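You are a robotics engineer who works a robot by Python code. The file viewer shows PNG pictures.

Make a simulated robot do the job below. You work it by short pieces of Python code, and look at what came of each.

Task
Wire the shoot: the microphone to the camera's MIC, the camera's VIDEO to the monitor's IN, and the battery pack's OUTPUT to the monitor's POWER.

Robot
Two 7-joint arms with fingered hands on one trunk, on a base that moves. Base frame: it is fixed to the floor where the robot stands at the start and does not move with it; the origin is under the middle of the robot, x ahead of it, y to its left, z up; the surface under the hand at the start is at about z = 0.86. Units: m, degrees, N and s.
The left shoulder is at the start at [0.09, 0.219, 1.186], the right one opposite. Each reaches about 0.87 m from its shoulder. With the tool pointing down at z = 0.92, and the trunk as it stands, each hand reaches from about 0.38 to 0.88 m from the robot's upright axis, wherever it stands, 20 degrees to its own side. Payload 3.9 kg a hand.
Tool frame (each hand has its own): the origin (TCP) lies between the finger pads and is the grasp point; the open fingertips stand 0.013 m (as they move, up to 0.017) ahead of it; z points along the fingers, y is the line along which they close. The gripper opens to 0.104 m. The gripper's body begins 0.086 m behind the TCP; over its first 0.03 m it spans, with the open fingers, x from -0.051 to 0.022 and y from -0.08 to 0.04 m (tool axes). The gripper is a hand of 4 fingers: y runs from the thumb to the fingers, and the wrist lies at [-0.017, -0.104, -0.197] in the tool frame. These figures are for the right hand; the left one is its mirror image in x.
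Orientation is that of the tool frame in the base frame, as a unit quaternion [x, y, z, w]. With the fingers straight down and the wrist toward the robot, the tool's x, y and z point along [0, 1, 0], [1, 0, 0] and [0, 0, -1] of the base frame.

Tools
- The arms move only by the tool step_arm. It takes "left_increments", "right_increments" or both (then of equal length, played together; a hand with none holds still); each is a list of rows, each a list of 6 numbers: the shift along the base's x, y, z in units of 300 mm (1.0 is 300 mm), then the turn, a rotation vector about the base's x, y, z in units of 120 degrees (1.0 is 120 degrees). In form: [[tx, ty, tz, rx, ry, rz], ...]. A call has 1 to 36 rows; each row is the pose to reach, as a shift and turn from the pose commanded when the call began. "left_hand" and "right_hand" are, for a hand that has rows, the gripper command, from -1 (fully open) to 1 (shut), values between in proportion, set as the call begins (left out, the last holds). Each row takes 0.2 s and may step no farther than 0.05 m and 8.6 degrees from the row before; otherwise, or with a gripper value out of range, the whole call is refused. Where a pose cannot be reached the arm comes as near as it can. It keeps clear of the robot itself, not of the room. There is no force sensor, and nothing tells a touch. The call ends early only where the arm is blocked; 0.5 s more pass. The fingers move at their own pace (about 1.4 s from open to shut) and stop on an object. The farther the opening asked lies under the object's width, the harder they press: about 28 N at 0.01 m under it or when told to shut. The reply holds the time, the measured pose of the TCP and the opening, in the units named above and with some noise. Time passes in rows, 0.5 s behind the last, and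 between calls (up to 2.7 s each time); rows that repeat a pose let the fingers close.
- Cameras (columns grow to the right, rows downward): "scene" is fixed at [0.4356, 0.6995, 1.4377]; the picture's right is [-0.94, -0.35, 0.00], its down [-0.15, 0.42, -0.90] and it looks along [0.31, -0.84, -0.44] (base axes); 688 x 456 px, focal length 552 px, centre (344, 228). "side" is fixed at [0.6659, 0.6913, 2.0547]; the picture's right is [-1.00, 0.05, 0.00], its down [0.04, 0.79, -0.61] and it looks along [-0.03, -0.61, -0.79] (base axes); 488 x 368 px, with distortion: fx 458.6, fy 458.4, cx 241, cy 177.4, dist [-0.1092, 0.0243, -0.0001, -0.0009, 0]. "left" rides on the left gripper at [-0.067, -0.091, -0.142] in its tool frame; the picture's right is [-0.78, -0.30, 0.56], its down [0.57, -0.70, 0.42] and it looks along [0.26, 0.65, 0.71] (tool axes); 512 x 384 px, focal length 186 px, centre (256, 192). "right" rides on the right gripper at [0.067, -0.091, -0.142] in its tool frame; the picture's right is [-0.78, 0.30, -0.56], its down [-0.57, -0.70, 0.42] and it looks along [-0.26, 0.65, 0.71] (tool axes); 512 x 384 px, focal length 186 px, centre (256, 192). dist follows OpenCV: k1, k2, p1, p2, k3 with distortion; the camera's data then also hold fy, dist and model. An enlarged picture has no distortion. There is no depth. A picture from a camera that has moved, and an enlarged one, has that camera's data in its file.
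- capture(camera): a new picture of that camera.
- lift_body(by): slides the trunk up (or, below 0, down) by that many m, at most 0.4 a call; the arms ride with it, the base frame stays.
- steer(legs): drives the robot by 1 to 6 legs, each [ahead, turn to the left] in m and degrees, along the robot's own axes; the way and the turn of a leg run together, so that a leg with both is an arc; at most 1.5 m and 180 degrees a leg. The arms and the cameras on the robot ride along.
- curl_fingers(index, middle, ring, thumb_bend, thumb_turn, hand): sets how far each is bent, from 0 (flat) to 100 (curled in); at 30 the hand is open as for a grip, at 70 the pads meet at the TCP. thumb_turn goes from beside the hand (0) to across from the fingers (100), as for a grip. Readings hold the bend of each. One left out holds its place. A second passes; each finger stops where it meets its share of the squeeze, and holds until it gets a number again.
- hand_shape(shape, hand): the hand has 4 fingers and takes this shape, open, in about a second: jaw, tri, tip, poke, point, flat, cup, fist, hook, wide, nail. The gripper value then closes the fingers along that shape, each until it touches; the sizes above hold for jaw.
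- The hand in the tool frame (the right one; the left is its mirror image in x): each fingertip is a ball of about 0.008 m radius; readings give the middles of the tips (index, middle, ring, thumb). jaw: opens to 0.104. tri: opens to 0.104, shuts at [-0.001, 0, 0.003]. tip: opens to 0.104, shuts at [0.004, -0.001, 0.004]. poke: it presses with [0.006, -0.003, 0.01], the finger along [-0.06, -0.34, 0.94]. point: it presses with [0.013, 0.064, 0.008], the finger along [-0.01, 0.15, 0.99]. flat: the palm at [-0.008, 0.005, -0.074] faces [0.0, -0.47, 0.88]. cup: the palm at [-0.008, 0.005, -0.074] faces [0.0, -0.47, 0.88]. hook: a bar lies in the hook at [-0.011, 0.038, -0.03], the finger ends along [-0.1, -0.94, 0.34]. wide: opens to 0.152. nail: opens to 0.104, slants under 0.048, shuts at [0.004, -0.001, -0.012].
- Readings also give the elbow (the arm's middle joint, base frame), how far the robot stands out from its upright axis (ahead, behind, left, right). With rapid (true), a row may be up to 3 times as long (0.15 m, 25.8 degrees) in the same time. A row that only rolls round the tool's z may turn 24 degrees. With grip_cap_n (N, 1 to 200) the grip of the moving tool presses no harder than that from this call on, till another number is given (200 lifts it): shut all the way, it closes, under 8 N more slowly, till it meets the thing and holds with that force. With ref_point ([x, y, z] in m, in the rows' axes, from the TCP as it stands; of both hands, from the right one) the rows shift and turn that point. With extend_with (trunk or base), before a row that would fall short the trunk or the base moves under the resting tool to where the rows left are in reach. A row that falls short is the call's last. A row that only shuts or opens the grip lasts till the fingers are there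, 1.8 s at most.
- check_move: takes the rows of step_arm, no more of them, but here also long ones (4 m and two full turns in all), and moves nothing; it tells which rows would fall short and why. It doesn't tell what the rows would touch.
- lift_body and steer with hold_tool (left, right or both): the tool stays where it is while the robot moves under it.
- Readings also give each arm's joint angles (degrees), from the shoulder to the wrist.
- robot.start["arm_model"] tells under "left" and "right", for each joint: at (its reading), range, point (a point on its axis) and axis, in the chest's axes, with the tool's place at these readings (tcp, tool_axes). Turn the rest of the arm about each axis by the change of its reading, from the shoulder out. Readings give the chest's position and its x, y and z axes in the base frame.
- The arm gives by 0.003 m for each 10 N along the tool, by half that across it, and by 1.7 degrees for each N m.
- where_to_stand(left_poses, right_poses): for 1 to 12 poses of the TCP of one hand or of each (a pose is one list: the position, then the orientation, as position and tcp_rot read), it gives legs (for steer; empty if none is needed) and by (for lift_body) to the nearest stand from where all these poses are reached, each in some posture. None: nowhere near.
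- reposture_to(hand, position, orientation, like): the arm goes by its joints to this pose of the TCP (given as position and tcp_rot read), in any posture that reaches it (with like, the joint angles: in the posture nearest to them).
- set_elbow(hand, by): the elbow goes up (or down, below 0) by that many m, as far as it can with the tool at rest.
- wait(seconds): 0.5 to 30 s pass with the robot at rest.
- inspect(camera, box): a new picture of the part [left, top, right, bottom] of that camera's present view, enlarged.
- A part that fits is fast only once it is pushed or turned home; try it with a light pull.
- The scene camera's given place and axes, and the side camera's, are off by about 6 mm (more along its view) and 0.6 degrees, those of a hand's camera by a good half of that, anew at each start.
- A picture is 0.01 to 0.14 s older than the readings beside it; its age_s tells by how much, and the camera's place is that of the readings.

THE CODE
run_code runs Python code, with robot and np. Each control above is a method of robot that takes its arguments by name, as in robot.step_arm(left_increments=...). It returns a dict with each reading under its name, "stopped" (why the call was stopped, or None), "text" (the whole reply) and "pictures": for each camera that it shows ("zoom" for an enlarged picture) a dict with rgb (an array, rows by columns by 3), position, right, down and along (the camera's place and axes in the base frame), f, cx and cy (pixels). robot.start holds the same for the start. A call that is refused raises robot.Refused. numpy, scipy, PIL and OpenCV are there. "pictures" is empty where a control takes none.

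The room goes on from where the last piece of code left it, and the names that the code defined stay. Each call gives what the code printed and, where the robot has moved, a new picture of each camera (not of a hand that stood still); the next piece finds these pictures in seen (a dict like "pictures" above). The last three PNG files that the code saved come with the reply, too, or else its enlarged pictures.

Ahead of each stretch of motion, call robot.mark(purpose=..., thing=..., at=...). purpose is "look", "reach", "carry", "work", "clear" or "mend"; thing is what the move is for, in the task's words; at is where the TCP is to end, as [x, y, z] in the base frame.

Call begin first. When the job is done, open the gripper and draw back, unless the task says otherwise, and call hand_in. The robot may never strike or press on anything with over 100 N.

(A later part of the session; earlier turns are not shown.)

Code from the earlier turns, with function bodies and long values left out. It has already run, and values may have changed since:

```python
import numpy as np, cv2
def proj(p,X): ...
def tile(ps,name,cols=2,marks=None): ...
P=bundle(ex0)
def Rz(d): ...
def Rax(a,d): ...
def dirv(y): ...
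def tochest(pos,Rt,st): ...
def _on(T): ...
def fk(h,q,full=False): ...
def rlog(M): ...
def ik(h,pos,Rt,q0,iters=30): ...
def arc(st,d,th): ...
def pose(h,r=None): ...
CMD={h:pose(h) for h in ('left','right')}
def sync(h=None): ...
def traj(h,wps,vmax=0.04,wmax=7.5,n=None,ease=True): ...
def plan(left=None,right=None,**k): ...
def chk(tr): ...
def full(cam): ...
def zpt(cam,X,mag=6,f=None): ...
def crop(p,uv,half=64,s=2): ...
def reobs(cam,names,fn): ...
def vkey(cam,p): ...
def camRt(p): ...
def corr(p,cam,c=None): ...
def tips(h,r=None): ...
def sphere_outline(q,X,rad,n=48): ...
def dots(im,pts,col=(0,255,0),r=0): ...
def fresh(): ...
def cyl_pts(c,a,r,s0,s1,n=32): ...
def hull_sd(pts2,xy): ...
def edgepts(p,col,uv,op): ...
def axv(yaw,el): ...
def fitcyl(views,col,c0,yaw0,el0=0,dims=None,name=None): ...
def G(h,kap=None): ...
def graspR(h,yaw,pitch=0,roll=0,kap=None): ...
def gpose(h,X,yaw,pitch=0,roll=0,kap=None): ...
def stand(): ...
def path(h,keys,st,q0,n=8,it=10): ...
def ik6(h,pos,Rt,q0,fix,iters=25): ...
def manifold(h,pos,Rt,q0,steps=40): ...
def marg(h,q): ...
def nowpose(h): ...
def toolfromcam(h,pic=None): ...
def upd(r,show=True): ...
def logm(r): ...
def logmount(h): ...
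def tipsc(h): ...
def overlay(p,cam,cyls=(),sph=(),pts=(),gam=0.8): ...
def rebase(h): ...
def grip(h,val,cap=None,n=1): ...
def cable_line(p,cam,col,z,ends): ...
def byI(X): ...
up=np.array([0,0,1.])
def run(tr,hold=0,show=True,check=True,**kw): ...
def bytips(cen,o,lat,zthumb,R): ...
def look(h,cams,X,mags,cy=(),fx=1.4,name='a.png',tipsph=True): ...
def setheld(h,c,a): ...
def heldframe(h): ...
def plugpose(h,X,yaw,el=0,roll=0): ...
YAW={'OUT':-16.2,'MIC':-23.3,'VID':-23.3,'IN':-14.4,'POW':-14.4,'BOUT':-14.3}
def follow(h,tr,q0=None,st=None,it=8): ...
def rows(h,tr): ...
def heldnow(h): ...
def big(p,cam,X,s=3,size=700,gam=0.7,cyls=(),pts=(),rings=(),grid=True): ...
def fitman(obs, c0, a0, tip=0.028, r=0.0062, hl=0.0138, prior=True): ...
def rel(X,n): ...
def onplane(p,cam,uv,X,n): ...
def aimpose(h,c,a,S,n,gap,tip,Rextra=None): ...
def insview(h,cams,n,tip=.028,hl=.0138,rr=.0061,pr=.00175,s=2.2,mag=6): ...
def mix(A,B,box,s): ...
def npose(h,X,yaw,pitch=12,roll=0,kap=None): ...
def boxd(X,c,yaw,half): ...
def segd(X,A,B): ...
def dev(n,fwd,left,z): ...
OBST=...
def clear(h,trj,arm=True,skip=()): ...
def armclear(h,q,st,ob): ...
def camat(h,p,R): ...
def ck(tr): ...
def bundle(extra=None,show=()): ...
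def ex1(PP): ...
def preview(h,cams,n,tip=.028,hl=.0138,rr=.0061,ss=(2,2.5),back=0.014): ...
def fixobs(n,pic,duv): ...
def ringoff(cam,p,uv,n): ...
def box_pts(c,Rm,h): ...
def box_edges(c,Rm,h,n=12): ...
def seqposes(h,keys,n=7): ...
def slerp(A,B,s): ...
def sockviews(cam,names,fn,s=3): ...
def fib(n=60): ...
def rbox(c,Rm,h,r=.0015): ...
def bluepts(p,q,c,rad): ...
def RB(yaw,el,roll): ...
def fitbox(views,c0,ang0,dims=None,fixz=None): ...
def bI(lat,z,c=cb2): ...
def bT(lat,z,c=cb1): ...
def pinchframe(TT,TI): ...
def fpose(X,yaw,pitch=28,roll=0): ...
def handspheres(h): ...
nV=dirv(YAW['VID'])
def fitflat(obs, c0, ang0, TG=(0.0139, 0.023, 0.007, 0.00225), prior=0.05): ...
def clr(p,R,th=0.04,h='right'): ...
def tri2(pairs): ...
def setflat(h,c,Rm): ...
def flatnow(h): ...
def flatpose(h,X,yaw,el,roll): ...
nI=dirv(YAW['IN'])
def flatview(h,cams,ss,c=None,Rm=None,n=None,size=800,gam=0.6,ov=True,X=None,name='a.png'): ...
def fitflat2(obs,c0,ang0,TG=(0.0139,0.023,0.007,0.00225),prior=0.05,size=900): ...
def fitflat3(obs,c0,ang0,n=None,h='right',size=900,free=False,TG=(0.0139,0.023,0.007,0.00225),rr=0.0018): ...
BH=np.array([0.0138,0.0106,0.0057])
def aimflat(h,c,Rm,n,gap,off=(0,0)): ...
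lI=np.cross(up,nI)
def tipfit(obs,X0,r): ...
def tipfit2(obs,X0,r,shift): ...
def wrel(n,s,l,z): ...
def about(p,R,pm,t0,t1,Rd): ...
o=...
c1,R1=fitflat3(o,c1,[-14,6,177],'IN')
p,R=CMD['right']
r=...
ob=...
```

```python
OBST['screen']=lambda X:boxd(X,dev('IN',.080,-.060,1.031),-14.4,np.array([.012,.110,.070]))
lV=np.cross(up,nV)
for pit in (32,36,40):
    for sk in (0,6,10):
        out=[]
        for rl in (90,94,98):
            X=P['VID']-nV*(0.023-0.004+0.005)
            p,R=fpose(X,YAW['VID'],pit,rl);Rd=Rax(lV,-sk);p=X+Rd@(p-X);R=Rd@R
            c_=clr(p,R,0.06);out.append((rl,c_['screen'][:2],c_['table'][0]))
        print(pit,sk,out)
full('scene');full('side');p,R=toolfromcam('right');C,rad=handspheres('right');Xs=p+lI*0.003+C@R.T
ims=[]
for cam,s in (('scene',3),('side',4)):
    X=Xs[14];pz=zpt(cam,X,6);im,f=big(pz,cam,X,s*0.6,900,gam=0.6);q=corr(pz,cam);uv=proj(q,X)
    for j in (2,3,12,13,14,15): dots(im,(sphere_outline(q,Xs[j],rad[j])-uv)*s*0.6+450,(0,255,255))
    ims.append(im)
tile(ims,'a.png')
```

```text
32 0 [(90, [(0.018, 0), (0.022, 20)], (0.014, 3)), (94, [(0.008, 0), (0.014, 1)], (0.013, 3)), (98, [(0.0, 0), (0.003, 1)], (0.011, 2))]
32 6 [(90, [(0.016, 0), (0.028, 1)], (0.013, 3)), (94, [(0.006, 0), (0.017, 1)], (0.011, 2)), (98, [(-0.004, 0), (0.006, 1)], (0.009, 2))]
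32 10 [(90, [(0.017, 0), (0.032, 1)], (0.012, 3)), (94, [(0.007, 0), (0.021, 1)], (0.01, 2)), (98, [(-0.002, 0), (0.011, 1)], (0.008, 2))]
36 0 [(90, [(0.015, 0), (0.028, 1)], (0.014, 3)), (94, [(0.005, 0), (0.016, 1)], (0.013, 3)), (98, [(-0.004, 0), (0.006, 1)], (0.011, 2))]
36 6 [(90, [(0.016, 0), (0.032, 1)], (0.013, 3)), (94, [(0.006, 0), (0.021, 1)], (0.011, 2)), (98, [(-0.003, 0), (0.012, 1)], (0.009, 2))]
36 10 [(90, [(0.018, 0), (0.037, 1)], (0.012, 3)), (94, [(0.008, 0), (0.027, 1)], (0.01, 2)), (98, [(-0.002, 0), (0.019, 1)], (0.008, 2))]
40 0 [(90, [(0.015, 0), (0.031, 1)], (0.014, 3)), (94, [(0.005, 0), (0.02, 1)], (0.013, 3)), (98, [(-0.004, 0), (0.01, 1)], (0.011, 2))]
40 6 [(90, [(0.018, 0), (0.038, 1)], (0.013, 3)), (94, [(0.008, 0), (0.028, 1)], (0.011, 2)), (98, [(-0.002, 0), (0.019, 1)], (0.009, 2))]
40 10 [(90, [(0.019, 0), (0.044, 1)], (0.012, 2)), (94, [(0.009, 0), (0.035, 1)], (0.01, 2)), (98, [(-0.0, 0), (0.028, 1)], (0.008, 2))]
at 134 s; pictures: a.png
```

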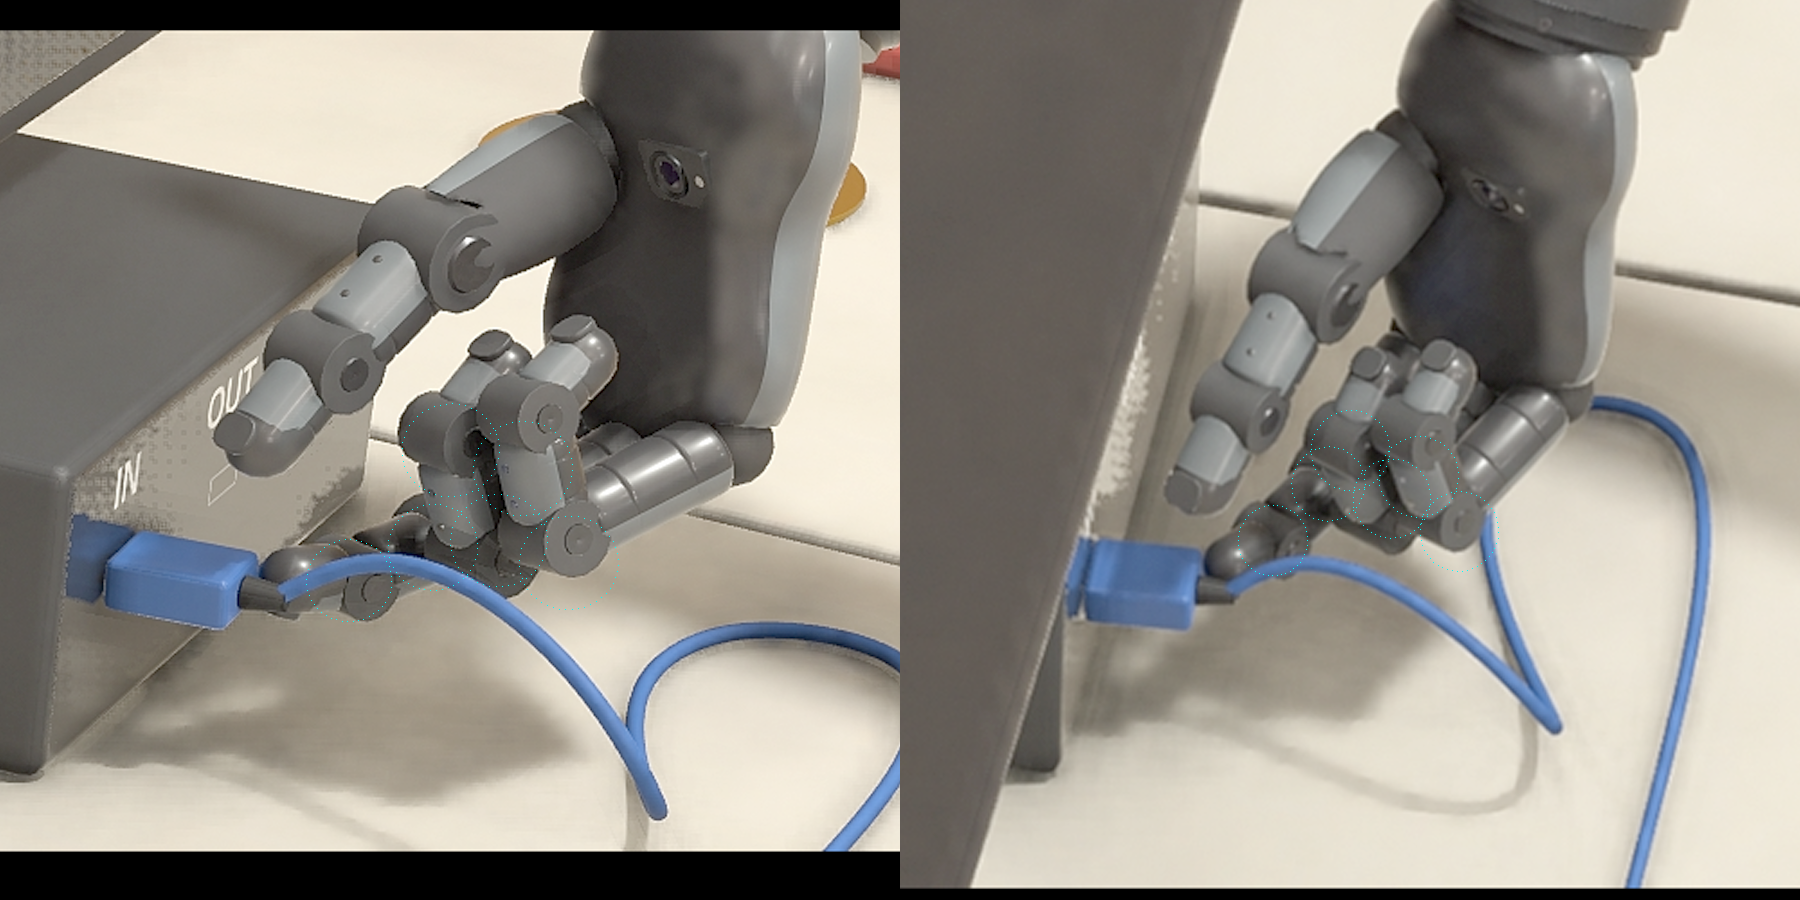

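```python
b2=np.array([0.459,-0.359,0.8715])
ob=flatview('right',['scene','side','right'],[5,7,3],c=b2,Rm=RB(88,0,90),size=900,X=b2,ov=False,gam=0.8)
cb,Rb,hb=fitbox([(c_,p_) for c_,p_,f_ in ob],b2,[88,0,90],BH)
```

```text
[ 0.4599 -0.358   0.8713] ang [84.1  9.5 91.7] half [13.8 10.6  5.7] med 8.4125
at 134 s; pictures: a.png
```

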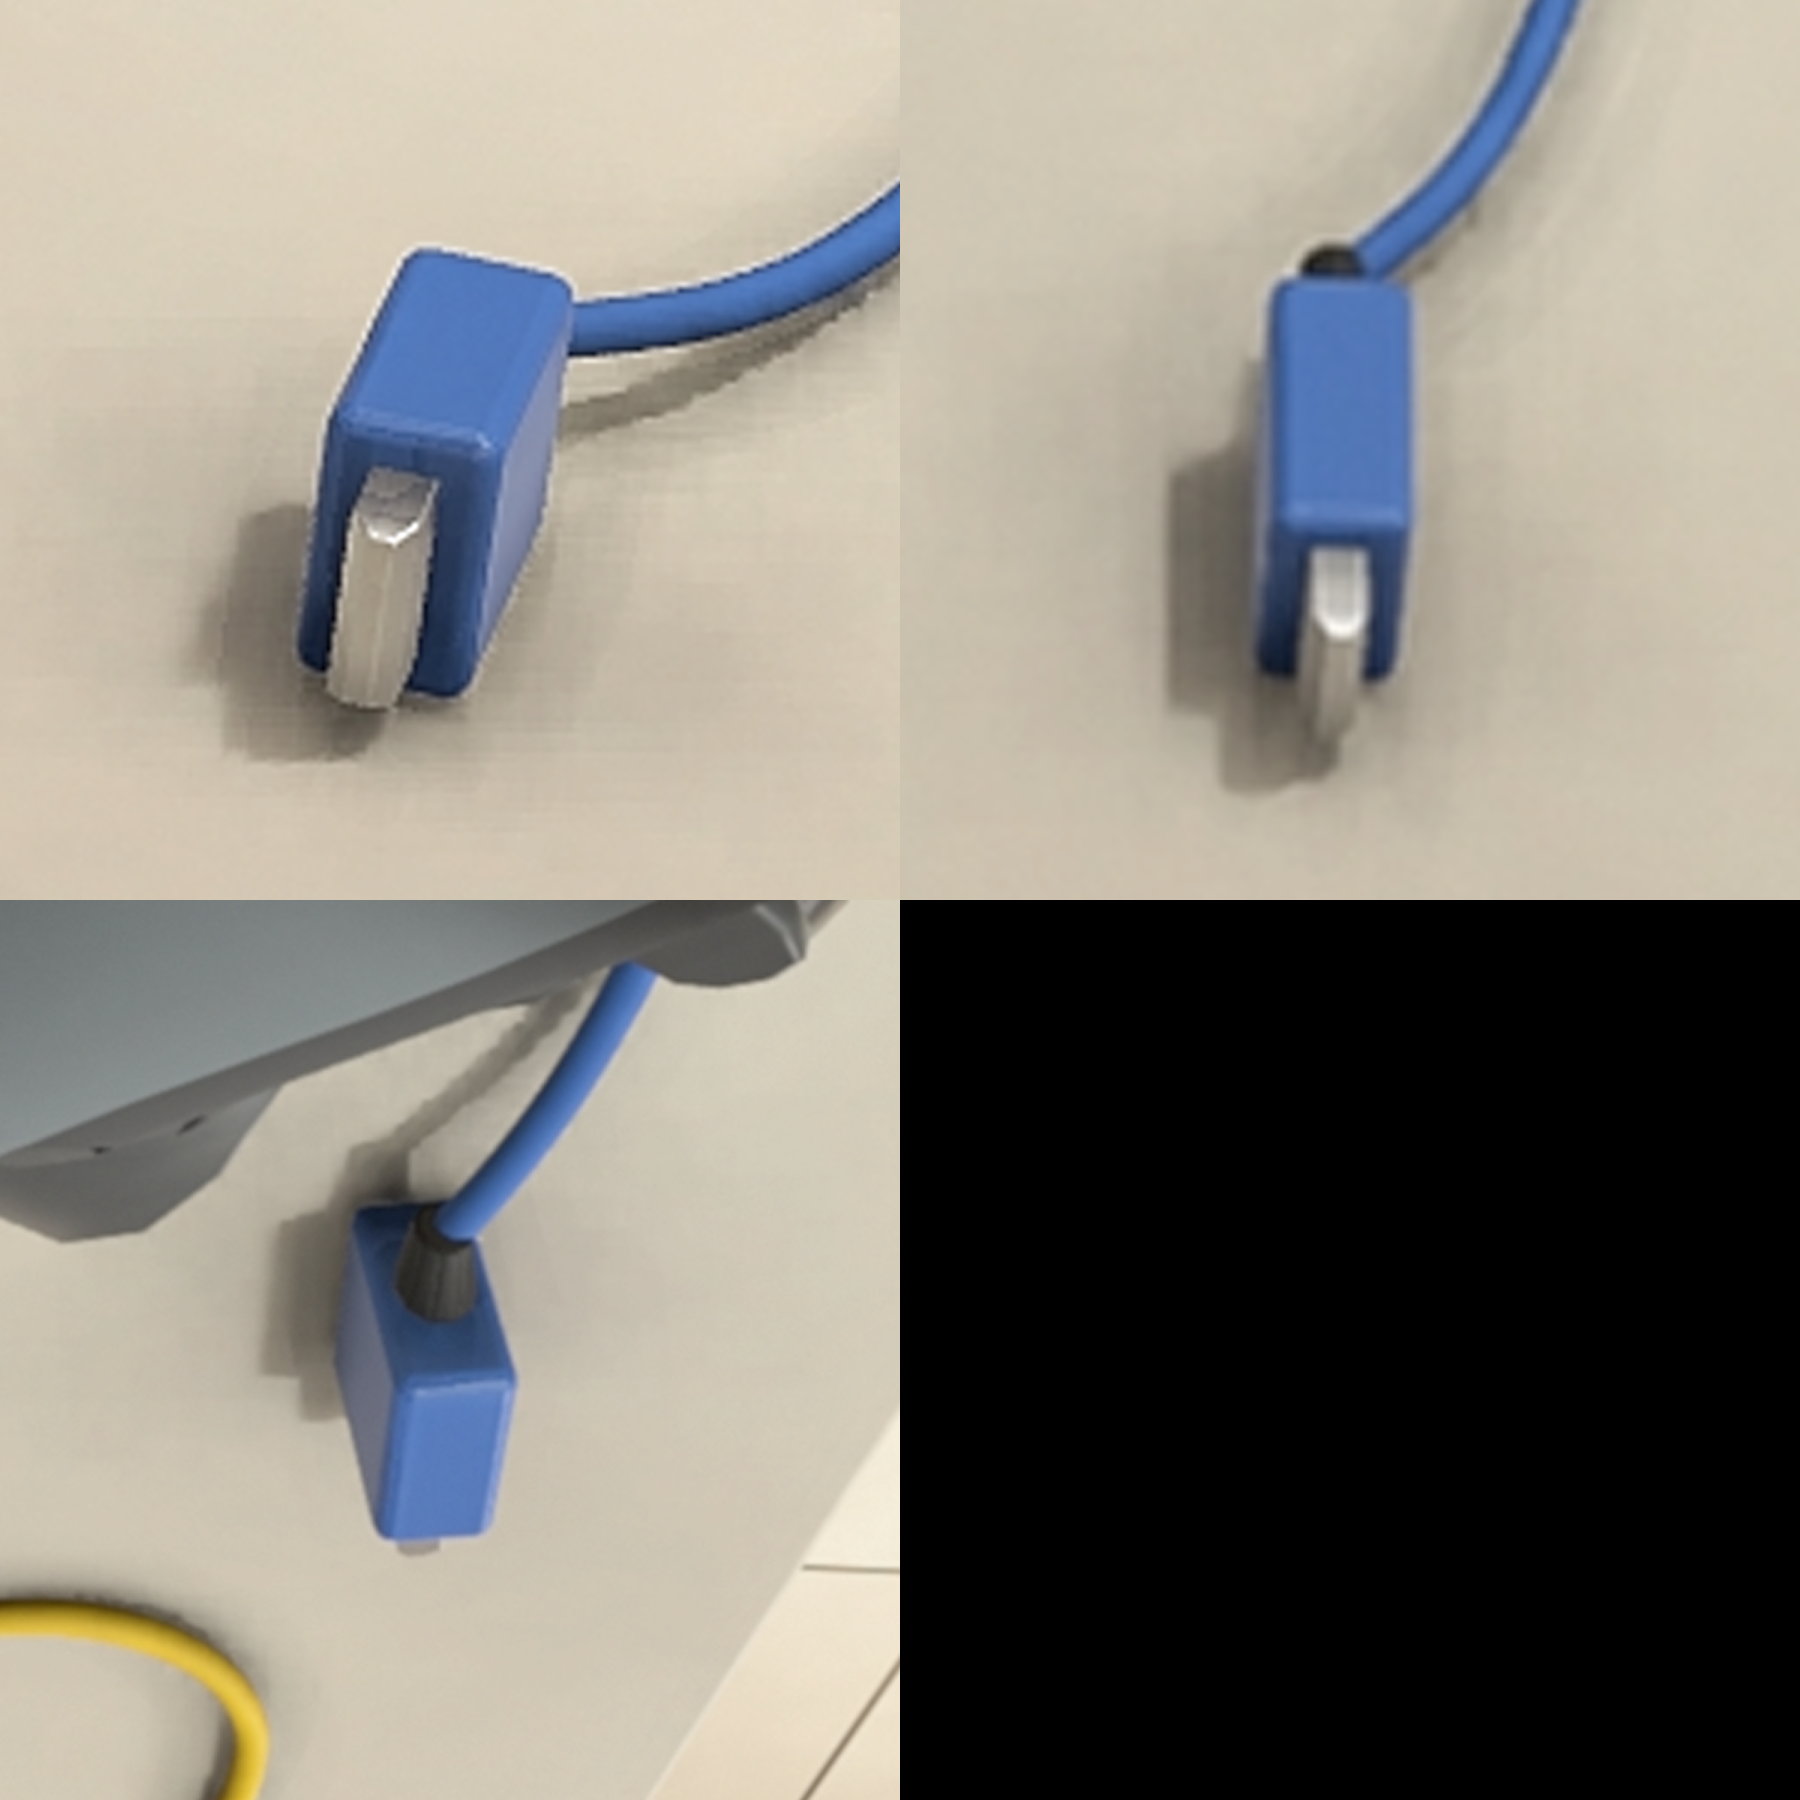

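```python
o=[ob[0]+({'edge':[(395,280),(345,380),(322,470),(302,620),(450,252),(545,270),(560,400),(548,500),(520,575),(480,670),(435,696)]},),
   ob[1]+({'edge':[(1265,350),(1258,500),(1256,640),(1300,278),(1385,279),(1413,330),(1414,490),(1400,640),(1375,683),(1280,681)]},),
   ob[2]+({'edge':[(350,1250),(337,1340),(350,1420),(372,1510),(440,1539),(497,1490),(512,1410),(505,1330),(485,1260),(385,1205)]},)]
cb,Rb=fitflat3(o,b2,[88,0,90])
```

```text
[ 0.4599 -0.3573  0.8701] [83.3 -0.6 90.7] camshift [-1.8 -1.1 -1.5] dims [-0.   -0.    0.02] 
res [-0.16 -0.01 -0.29 -0.26  0.2   0.28  0.41  0.53  0.28  0.45 -0.69  0.64
  0.52  0.54 -0.37 -0.19 -0.3  -0.13 -0.29  0.18  0.37  0.19  0.18  0.02
 -0.16 -0.02  0.05 -0.1   0.17  0.07 -0.2   0.02  0.03 -0.03 -0.18 -0.11
 -0.15 -0.02 -0.01  0.24]
sd [0.07 0.35 0.29 0.33 0.95 0.45]
at 134 s; pictures: none, as the robot has not moved
```

```python
b2c=np.array([0.460,-0.3585,0.8745]);b2y=83.5;PIT=36
Xg=b2c-dirv(b2y)*0.0055
def fpose2(X,yaw,pit,roll,sk=0):
    # sk>0: hand turned so that the index leads the thumb
    p,R=fpose(X,yaw,pit,0);Rd=Rax(dirv(yaw),roll)@Rz(sk);X=np.array(X,float)
    return X+Rd@(p-X),Rd@R
p,R=CMD['right']
for sk in (0,):
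    pg,Rg=fpose2(Xg,b2y,PIT,0,sk)
    wa=[(p-nI*0.012-lI*0.006,R,0.008),(p-nI*0.022-lI*0.012+up*0.05,R,0.025),fpose2([0.475,-0.45,0.975],30,PIT,50),fpose2(Xg+[0,-0.01,0.05],b2y-5,PIT,5),(pg+[0,0,0.022],Rg,0.02)]
    tr=plan(right=wa,wmax=7.5);f=clear('right',tr['right']);print(len(tr['right']),ck(tr))
    for x in f[::3]+[f[-1]]: print(x[0].round(),round(x[1],4),round(x[2]))
    print(clr(pg,Rg))
    st=stand();M=manifold('right',*tochest(pg,Rg,st),f[-1][0]);M=sorted(M,key=lambda q:-marg('right',q));print([(q.round(),round(marg('right',q))) for q in M[:2]])
```

```text
{'monbox': (0.021, 1, 5), 'table': (0.026, 24, 15)} min joint margin 0
24 ['right hand would fall short: row 24 (row 24: joint 7 at its end (1 is at the shoulder); short by 0.007 m and 2.0 degrees; another posture of the arm reaches the last pose; with extend_with the robot l']
[ 14.  55.   2.  74. -94.  93. -70.] 0.0 22
[ 12.  67.  -3.  78. -80.  89. -68.] 0.0 26
[ 10.  78.  -8.  87. -78.  82. -78.] 0.0 33
[  7.  87.  -9. 103. -83.  74. -83.] 0.0 41
[  2.  95.  -6. 116. -89.  66. -87.] 0.0 28
[ -24.   91.   15.  124.  -99.   51. -100.] 0.0 20
[ -33.   80.   16.  128. -108.   38. -121.] 0.0 16
[ -36.   84.    2.  124.  -92.   10. -157.] 0.0 15
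[ -33.   60.    1.  121.  -89.   22. -172.] 0.0573 0
{'table': [(0.004, 15), (0.005, 6), (0.006, 5)]}
[(array([ -32.,   52.,    0.,  118.,  -92.,   26., -187.]), -15), (array([ -32.,   57.,   -2.,  118.,  -88.,   22., -187.]), -15)]
at 134 s; pictures: scene, side
```

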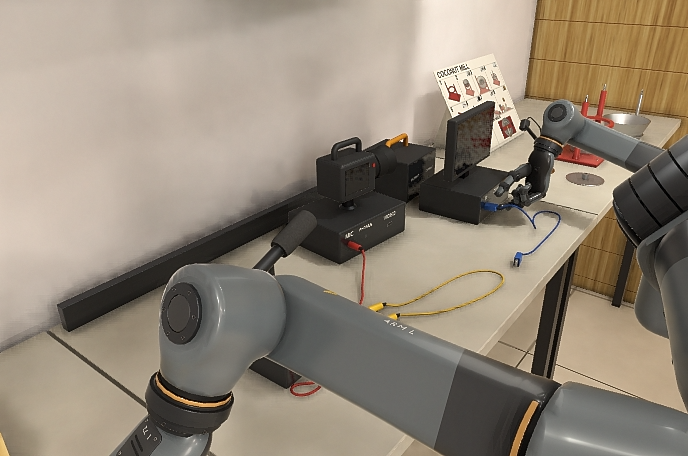

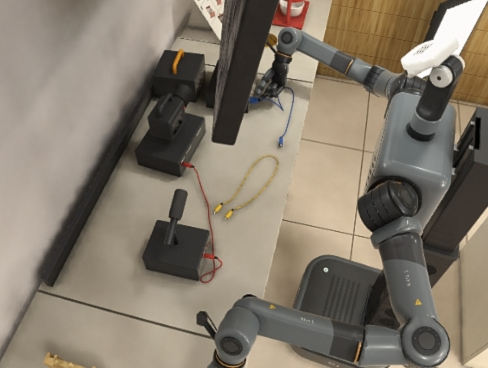

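```python
st0=stand();print(st0)
q0=np.array([-32.,52,0,118,-92,26,-170])
for dz,dx,sk,pit in [(0,0,-5,36),(0,0,-10,36),(0,0,0,32),(0,0,-8,32),(-0.04,0,0,36),(-0.08,0,0,36),(-0.12,0,0,36),(0.05,0,0,36),(0,-0.05,0,36),(0,-0.1,0,36),(0,0.05,0,36),(0,0.08,0,36),(-0.05,0.05,0,36)]:
    a=arc(st0,dx,0);st=(a[0],a[1],a[2],st0[3]+dz)
    pg_,Rg_=fpose2(Xg,b2y,pit,0,sk)
    M=manifold('right',*tochest(pg_,Rg_,st),q0,steps=14);M=sorted(M,key=lambda q:-marg('right',q));print(dz,dx,sk,pit,[(q.round(),round(marg('right',q))) for q in M[:1]])
```

```text
(0.15, 0.0023, np.float64(-23.46041251227901), 0.027900000000000036)
0 0 -5 36 [(array([ -30.,   78.,   -8.,  122., -112.,    6., -144.]), 22)]
0 0 -10 36 [(array([ -35.,   57.,    1.,  124., -119.,   20., -152.]), 20)]
0 0 0 32 [(array([ -31.,   71.,   -7.,  120.,  -91.,   11., -177.]), -5)]
0 0 -8 32 [(array([ -34.,   58.,    2.,  125., -122.,   22., -151.]), 19)]
-0.04 0 0 36 [(array([ -34.,   62.,    4.,  123.,  -90.,   23., -178.]), -6)]
-0.08 0 0 36 [(array([ -37.,   67.,   11.,  127.,  -89.,   25., -171.]), 1)]
-0.12 0 0 36 [(array([ -38.,   66.,   20.,  130.,  -90.,   32., -165.]), 7)]
0.05 0 0 36 [(array([ -31.,   41.,   -2.,  111.,  -91.,   29., -199.]), -27)]
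0 -0.05 0 36 [(array([ -20.,   59.,   -7.,  111.,  -91.,   23., -181.]), -9)]
0 -0.1 0 36 [(array([  -8.,   58.,  -12.,  103.,  -91.,   26., -179.]), -7)]
0 0.05 0 36 [(array([ -44.,   44.,    5.,  124.,  -90.,   29., -196.]), -24)]
0 0.08 0 36 [(array([ -50.,   36.,    8.,  127.,  -90.,   34., -204.]), -32)]
-0.05 0.05 0 36 [(array([ -46.,   49.,   13.,  130.,  -91.,   31., -186.]), -14)]
at 134 s; pictures: none, as the robot has not moved
```

```python
for dth,dx,yw in [(-8,0,83.5),(-15,0,83.5),(8,0,83.5),(15,0,83.5),(0,0,73),(0,0,70),(0,0,66)]:
    a=arc(st0,dx,dth);st=(a[0],a[1],a[2],st0[3])
    pg_,Rg_=fpose2(Xg,yw,36,0,0)
    M=manifold('right',*tochest(pg_,Rg_,st),q0,steps=14);M=sorted(M,key=lambda q:-marg('right',q));print(dth,dx,yw,[(q.round(),round(marg('right',q))) for q in M[:1]])
for yw in (76,72,68):
    pg_,Rg_=fpose2(Xg,yw,PIT,0,0)
    wa=[(p-nI*0.012-lI*0.006,R,0.008),(p-nI*0.022-lI*0.012+up*0.05,R,0.025),fpose2([0.475,-0.45,0.975],30,PIT,50),fpose2(Xg+[0,-0.01,0.05],yw-5,PIT,5),(pg_,Rg_,0.02)]
    tr=plan(right=wa,wmax=7.5);f=clear('right',tr['right']);print(yw,len(tr['right']),ck(tr),f[-1][0].round())
```

```text
-8 0 83.5 [(array([ -15.,   63.,  -17.,  115.,  -91.,   21., -180.]), -8)]
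-15 0 83.5 [(array([   5.,   67.,  -36.,  112.,  -90.,   17., -175.]), -3)]
8 0 83.5 [(array([ -44.,   38.,   12.,  120.,  -91.,   32., -195.]), -23)]
15 0 83.5 [(array([ -51.,   26.,   20.,  122.,  -89.,   37., -202.]), -30)]
0 0 73 [(array([ -35.,   56.,    2.,  125., -120.,   20., -150.]), 19)]
0 0 70 [(array([ -36.,   48.,    4.,  127., -126.,   25., -149.]), 17)]
0 0 66 [(array([ -37.,   33.,    6.,  129., -130.,   32., -156.]), 15)]
{'monbox': (0.022, 1, 5), 'table': (0.004, 24, 15)} min joint margin 11
76 24 ['every row is in reach'] [ -32.   75.   -4.  124. -127.   10. -129.]
{'monbox': (0.021, 1, 5), 'table': (0.004, 24, 15)} min joint margin 9
72 24 ['every row is in reach'] [ -34.   66.    0.  127. -134.   17. -127.]
{'monbox': (0.022, 1, 5), 'table': (0.004, 23, 15)} min joint margin 6
68 23 ['every row is in reach'] [ -35.   58.    2.  129. -140.   23. -126.]
at 134 s; pictures: scene, side
```

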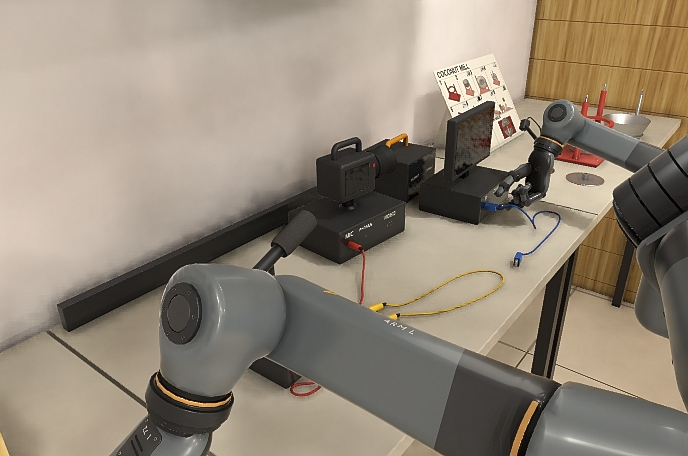

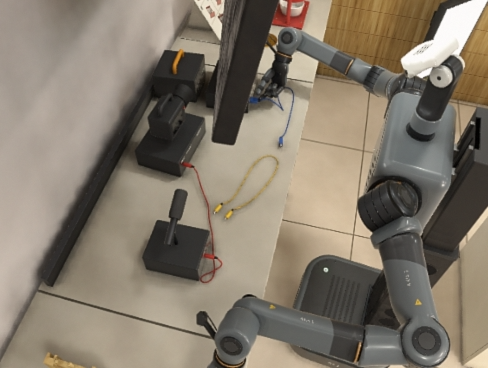

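```python
p,R=CMD['right']
HY=72
TT75=np.array([0.006,0.003,-0.002])
Rg=fpose(Xg,HY,PIT,0)[1]
a2=dirv(b2y);l2=np.cross(up,a2)
th0=np.array([0.460,-0.3585,0.8735])+a2*0.008+l2*0.0172
pth=th0-Rg@TT75
robot.mark(purpose='clear',thing='blue video plug in IN',at=[float(x) for x in p-nI*0.024-lI*0.012+up*0.05])
wa=[(p-nI*0.013-lI*0.005,R,0.008),(p-nI*0.024-lI*0.012+up*0.05,R,0.025),fpose2([0.475,-0.45,0.975],28,PIT,50),fpose2(Xg+[0,-0.005,0.065],HY-6,PIT,6),(pth+up*0.035,Rg,0.02)]
tr=plan(right=wa,wmax=7.5);f=clear('right',tr['right']);print(len(tr['right']),f[-1][0].round())
robot.mark(purpose='reach',thing='other blue video plug',at=[float(x) for x in pth])
r=run(tr)
r=robot.curl_fingers(index=42,thumb_bend=75,hand='right');upd(r,False);print(r['right_fingertips'],r['right_bend'])
b2=np.array([0.460,-0.3585,0.8712])
ob=flatview('right',['scene','right'],[2.2,1.2],c=b2,Rm=RB(b2y,0,90),size=900,X=b2+up*0.012,ov=True,gam=0.8)
T=tipsc('right');print((T-b2)@RB(b2y,0,0)*1000)
ob5=flatview('right',['scene','side'],[5,6],c=c1,Rm=R1,size=700,X=wrel('IN',-12,0,0),ov=False,gam=0.6,name='b.png')
```

```text
{'monbox': (0.022, 1, 5), 'table': (0.03, 2, 3)} min joint margin 7
23 [ -38.   68.    7.  133. -134.   21. -123.]
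NOTE ["right joints allow a turn about the tool's z of: [360.0, -70.0]"]
t 139.2 right [ 0.4395 -0.351   0.9039] err mm [-0.6 -0.6  1.1] deg [-0.2 -0.1 -0.4] open 0.0156 q [-38.4, 59.9, 7.7, 132.5, -128.4, 23.5, -135.2] chest z 1.2017
[[0.0111, 0.0445, 0.0039], [-0.0108, -0.003, -0.0465], [-0.0295, -0.0074, -0.0544], [0.006, -0.0007, 0.0]] [42.0, 93.0, 95.0, 75.0, 99.0]
[[ -6.9477 -22.101   45.0216]
 [-22.4854  46.6155  62.7032]
 [-37.981   59.317   57.2242]
 [  9.3874  19.6008  36.1682]]
at 140 s; pictures: scene, right, side, a.png, b.png
```

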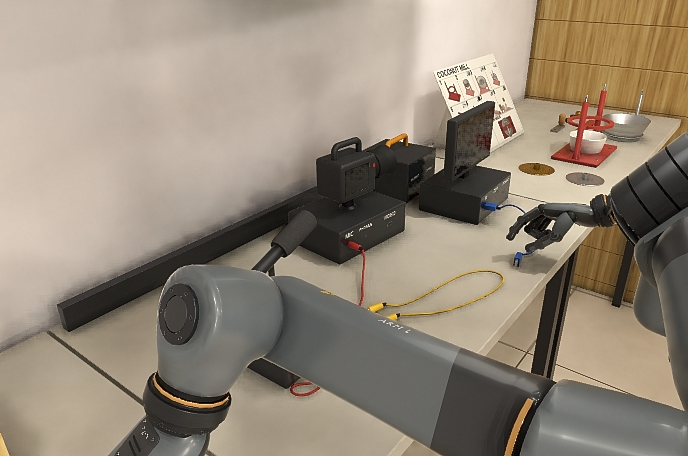

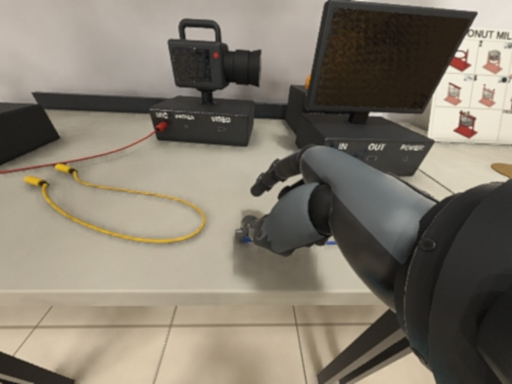

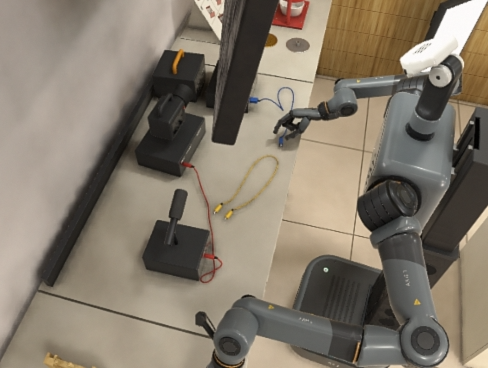

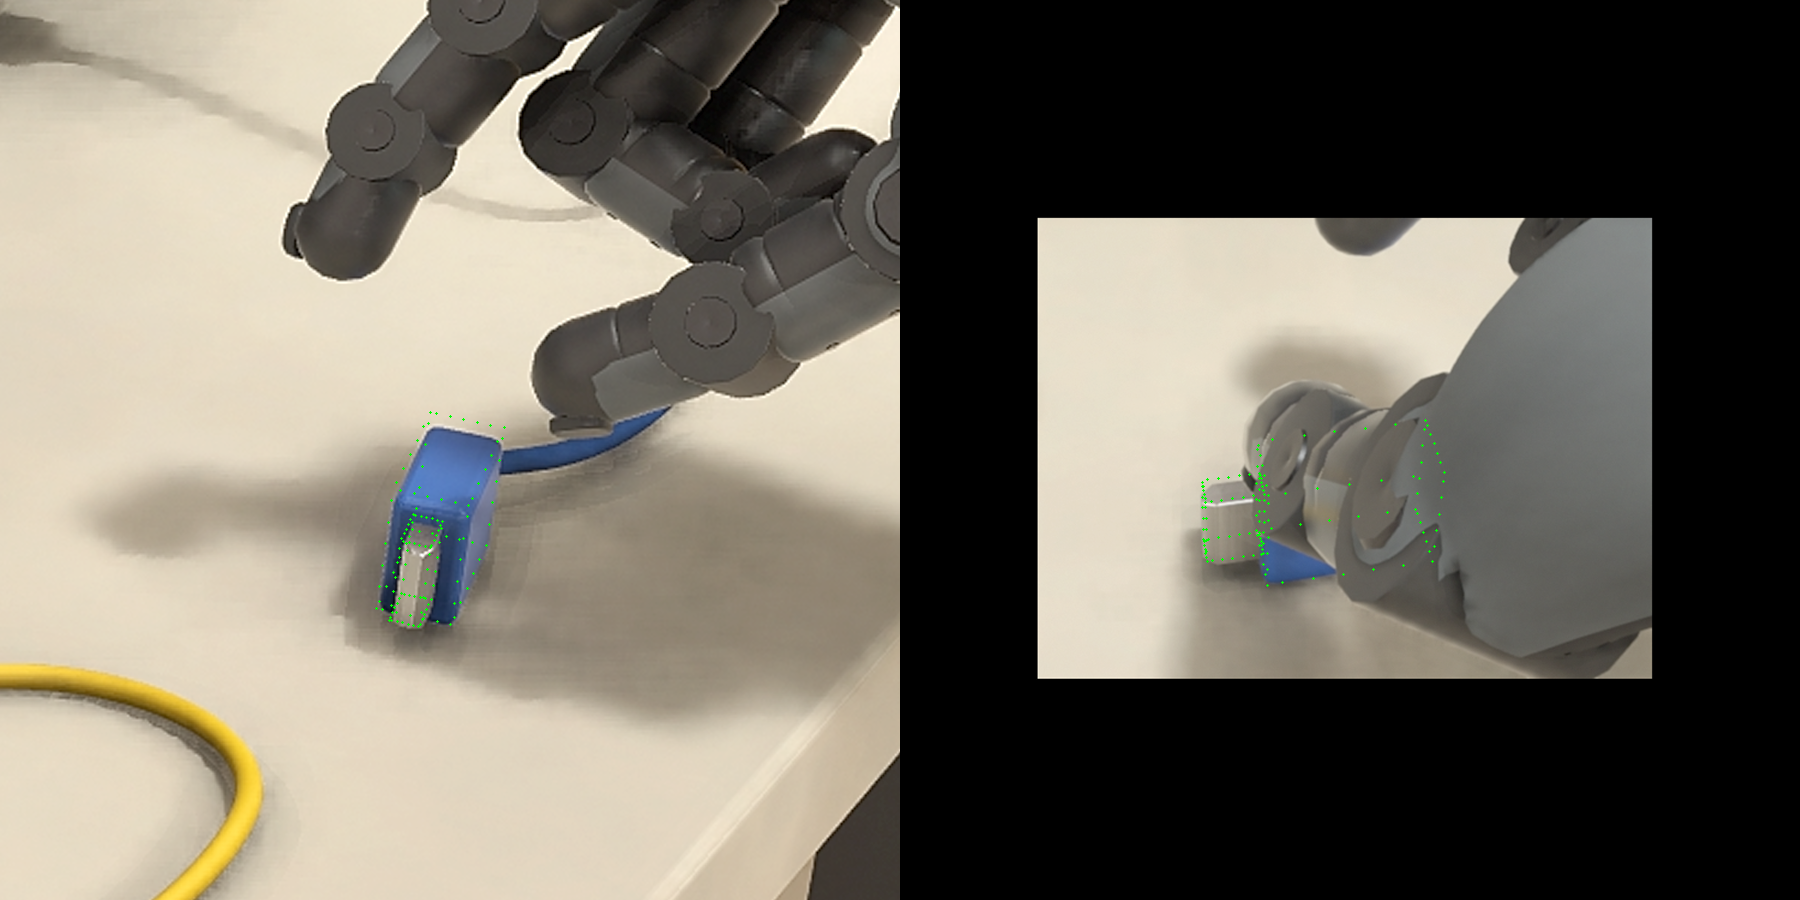

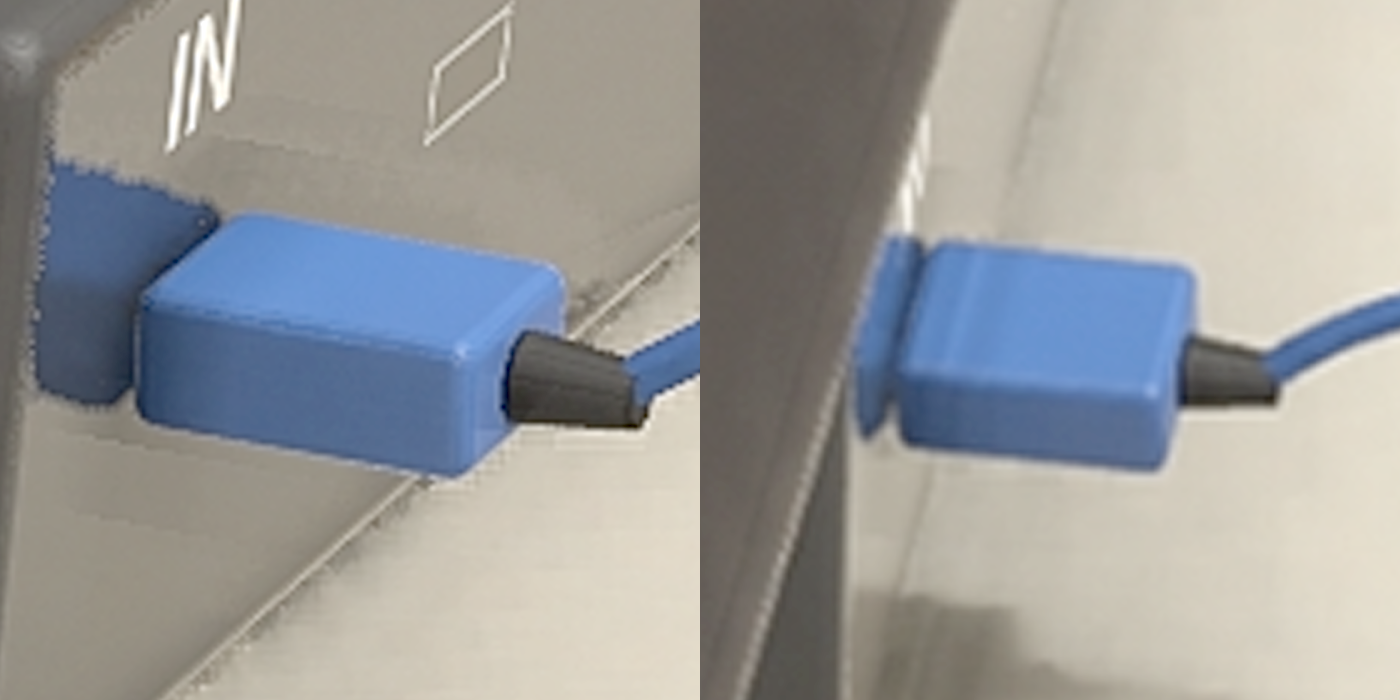

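```python
Tt=tipfit2([ob[0]+([(533,372),(545,340),(545,405)],),ob[1]+([(1244,445),(1262,403),(1310,381)],)],T[3],.008,np.zeros(3));print((Tt-b2)@RB(b2y,0,0)*1000)
Ti=tipfit2([ob[0]+([(300,245),(320,272),(345,280),(380,265)],),ob[1]+([(1318,225),(1360,255),(1410,230)],)],T[0],.0068,np.zeros(3));print((Ti-b2)@RB(b2y,0,0)*1000)
```

```text
shift [ 0.3  1.9 -0.5] [ 0.09  0.05 -0.1   0.22 -0.25  0.06  0.03  0.15 -0.04]
[11.3349 19.4968 35.6633]
shift [-1.   1.7 -3. ] [ 0.3  -0.13 -0.13  0.17  0.71 -0.29  0.7  -0.08  0.13 -0.24]
[ -5.3947 -20.9358  42.0319]
at 140 s; pictures: none, as the robot has not moved
```

```python
p,R=CMD['right'];F2=RB(b2y,0,0);t0=np.array([10.5,19.5,35.7])
W=lambda s,l,z:(p+F2@(np.array([s,l,z])-t0)*1e-3,R)
tr=plan(right=[W(8.5,18,14),W(8,16.5,2.2)+(0.008,),W(7.5,10.5,1.8)+(0.003,)],vmax=0.015);print(len(tr['right']))
r=run(tr)
ob=flatview('right',['scene','right','side'],[3.5,1.5,5],c=b2,Rm=RB(b2y,0,90),size=900,X=b2,ov=False,gam=0.8)
```

```text
7
NOTE ["right joints allow a turn about the tool's z of: [350.0, -130.0]"]
t 142.4 right [ 0.4477 -0.3542  0.8684] err mm [-1.   0.2 -0.5] deg [-0.2 -0.1 -0.4] open 0.0298 q [-33.9, 58.6, 0.7, 127.0, -131.2, 20.5, -136.2] chest z 1.2017
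at 142 s; pictures: scene, right, side, a.png
```

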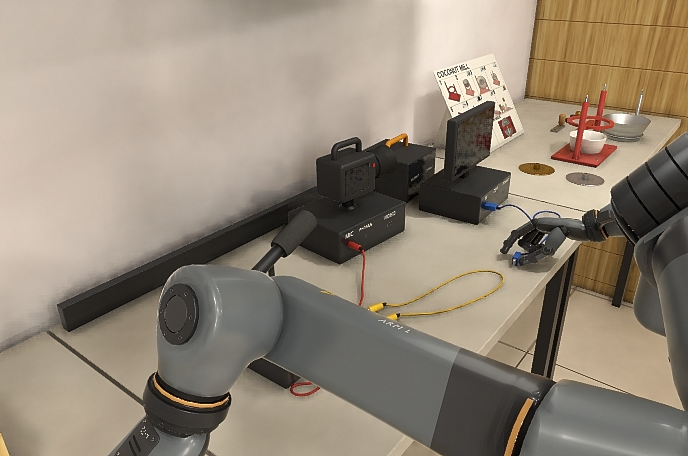

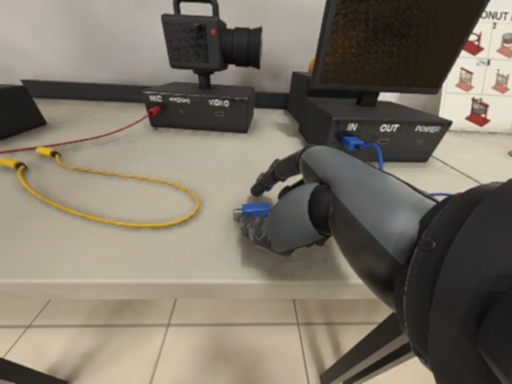

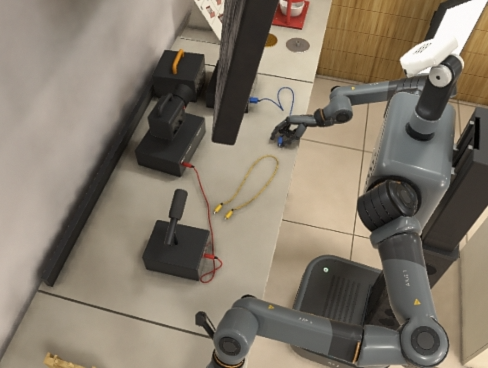

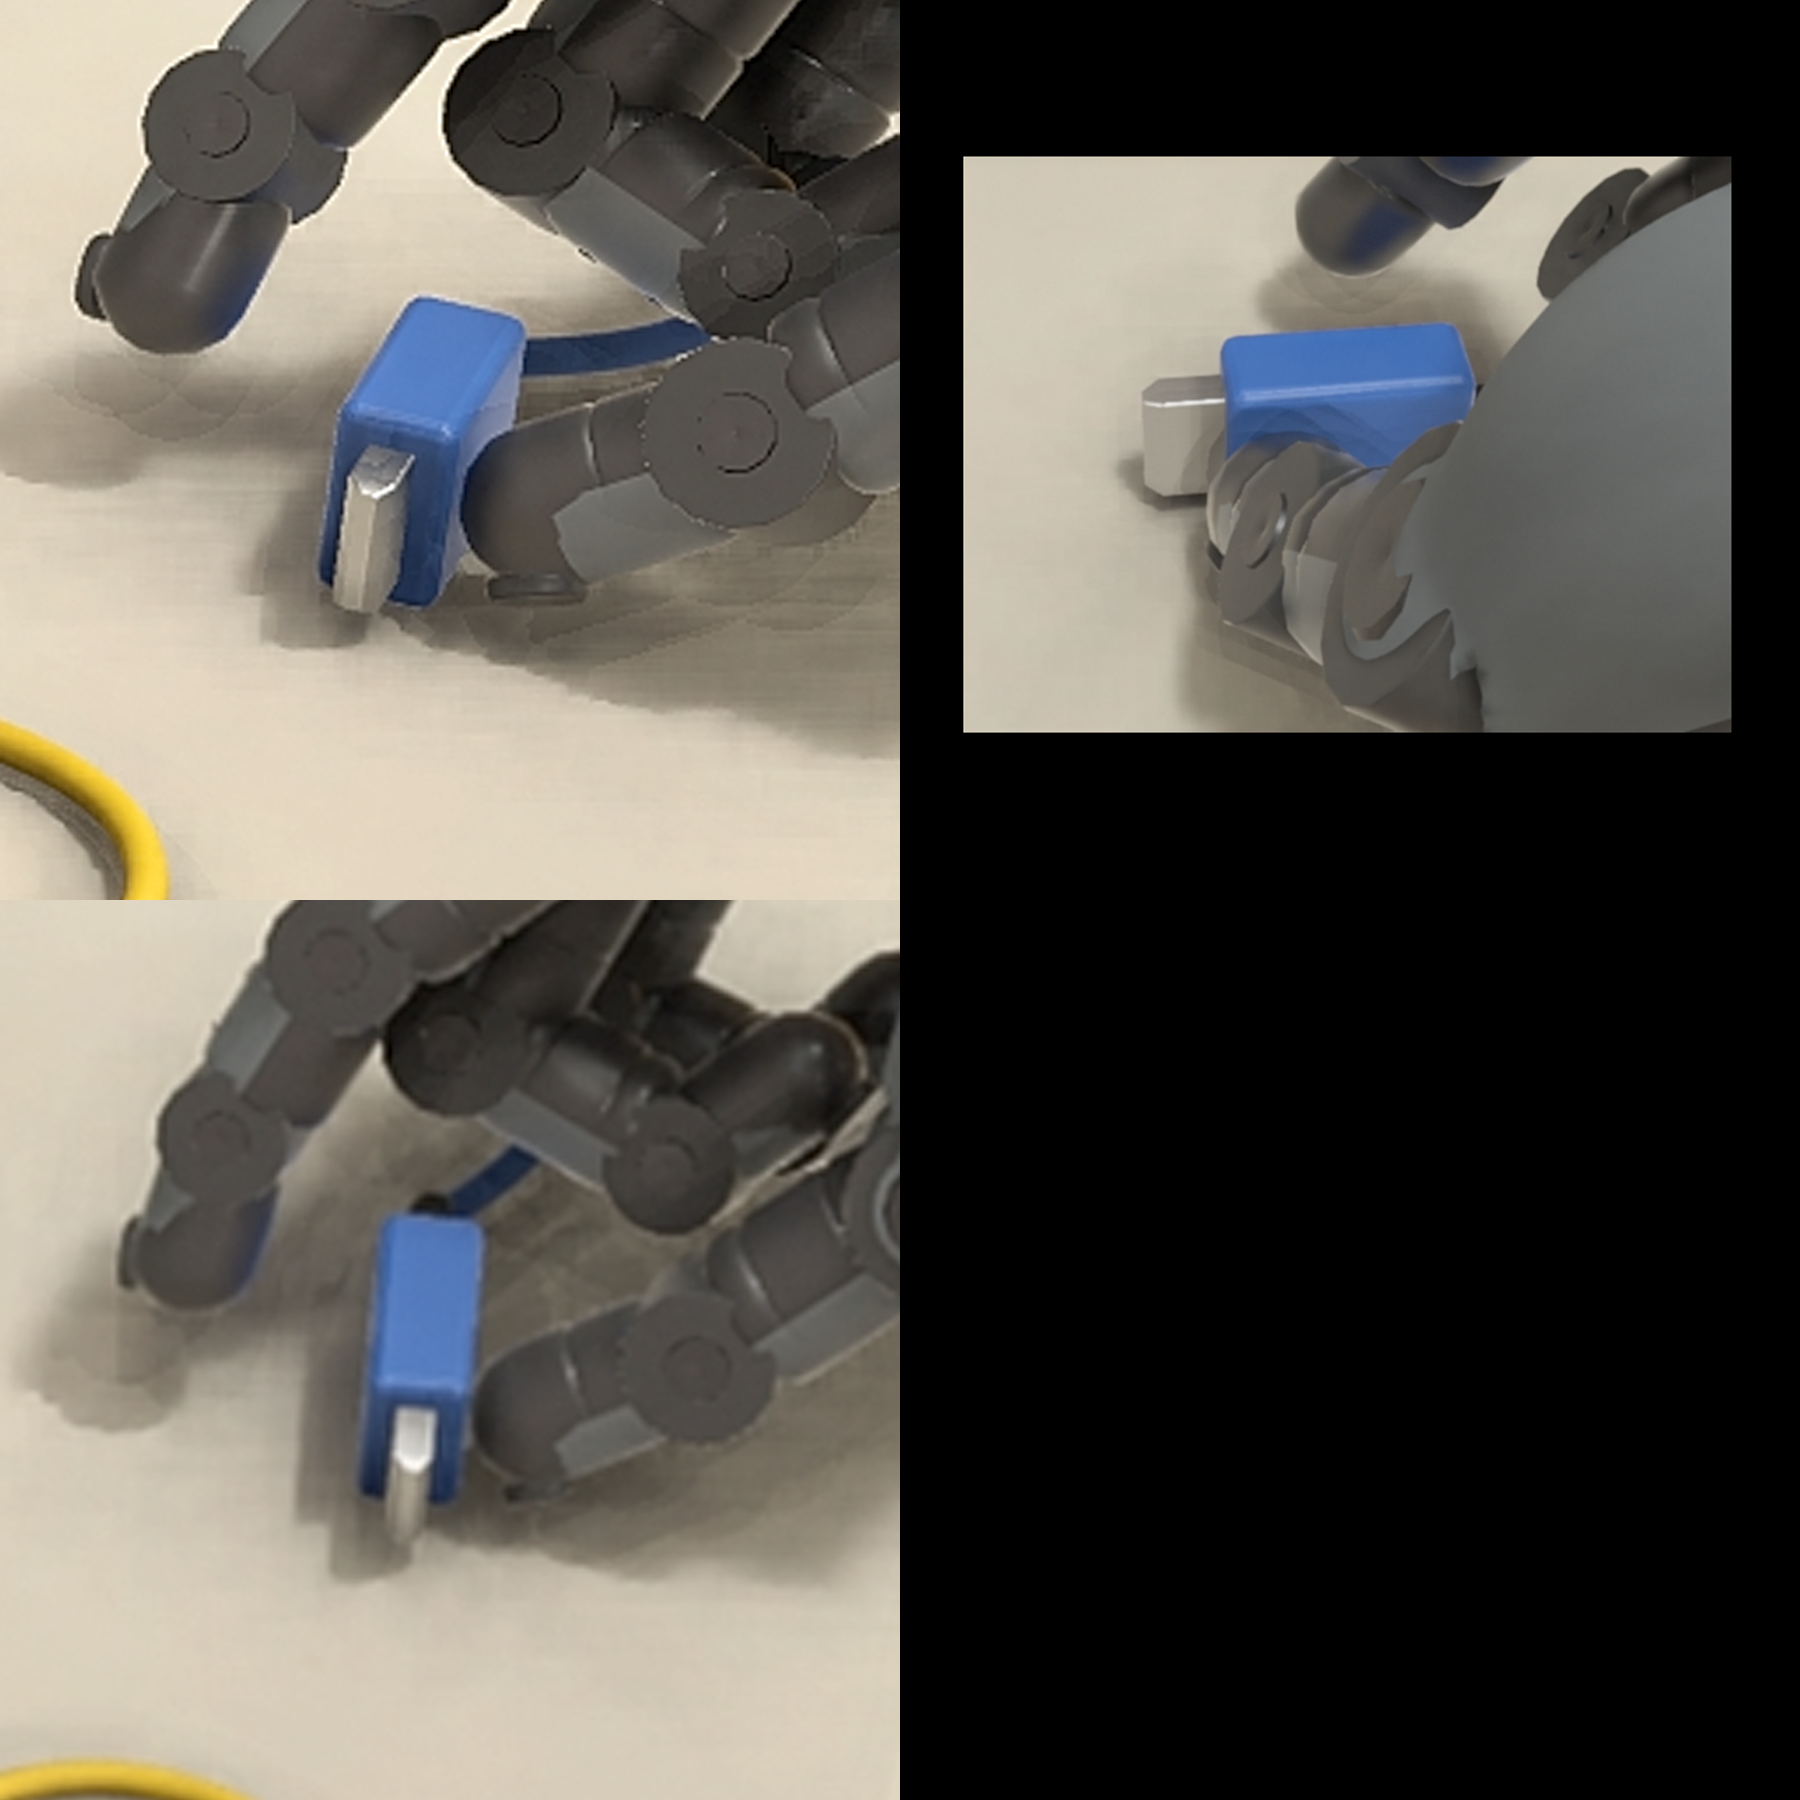

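```python
o=[ob[0]+({'edge':[(395,322),(355,385),(332,450),(320,555),(440,299),(505,313),(523,400),(445,580),(415,605)]},),
   ob[1]+({'edge':[(1250,336),(1340,330),(1430,324),(1468,355),(1222,365)],'tongue':[(1143,420),(1144,470),(1190,376),(1185,494)],'lines':[((0,10.1,-5.2),0,[(1250,393),(1450,379)])]},),
   ob[2]+({'edge':[(377,1270),(367,1380),(360,1470),(405,1215),(465,1217),(484,1260),(476,1350),(462,1470),(445,1502),(375,1499)]},)]
cb,Rb=fitflat3(o,b2,[78,0,90]);T=tipsc('right')
Tt=tipfit2([ob[0]+([(464,510),(475,470),(480,555)],),ob[1]+([(1206,510),(1222,468),(1260,443)],),ob[2]+([(475,1420),(490,1378),(490,1465)],)],T[3],.008,np.zeros(3));yb=np.degrees(np.arctan2(Rb[1,0],Rb[0,0]));print((Tt-cb)@RB(yb,0,0)*1000,Tt)
```

```text
[ 0.4629 -0.3585  0.8703] [78.4 -0.7 91.8] camshift [-1.   0.8 -0.9] dims [-0.   -0.01  0.  ] 
res [ 0.02 -0.34 -0.4  -0.29  0.08  0.12  0.89 -0.02 -0.64 -0.2  -0.06  0.09
  0.03  0.01 -0.03  0.06 -0.06 -0.06 -0.06 -0.24  0.62  0.16  0.39 -0.53
 -0.16 -0.1  -0.24 -0.16 -0.06  0.35  0.06  0.   -0.02 -0.1   0.08 -0.09
 -0.04 -0.09  0.03]
sd [0.08 0.34 0.28 0.45 0.75 0.59]
shift [-1.2  3.5 -0.7] [-0.18 -0.27 -0.28 -0.49  0.09  0.56  0.16 -0.39  0.72 -0.1   0.28 -0.06]
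[ 8.914  14.6292  2.3954] [ 0.4503 -0.3468  0.8727]
at 142 s; pictures: none, as the robot has not moved
```

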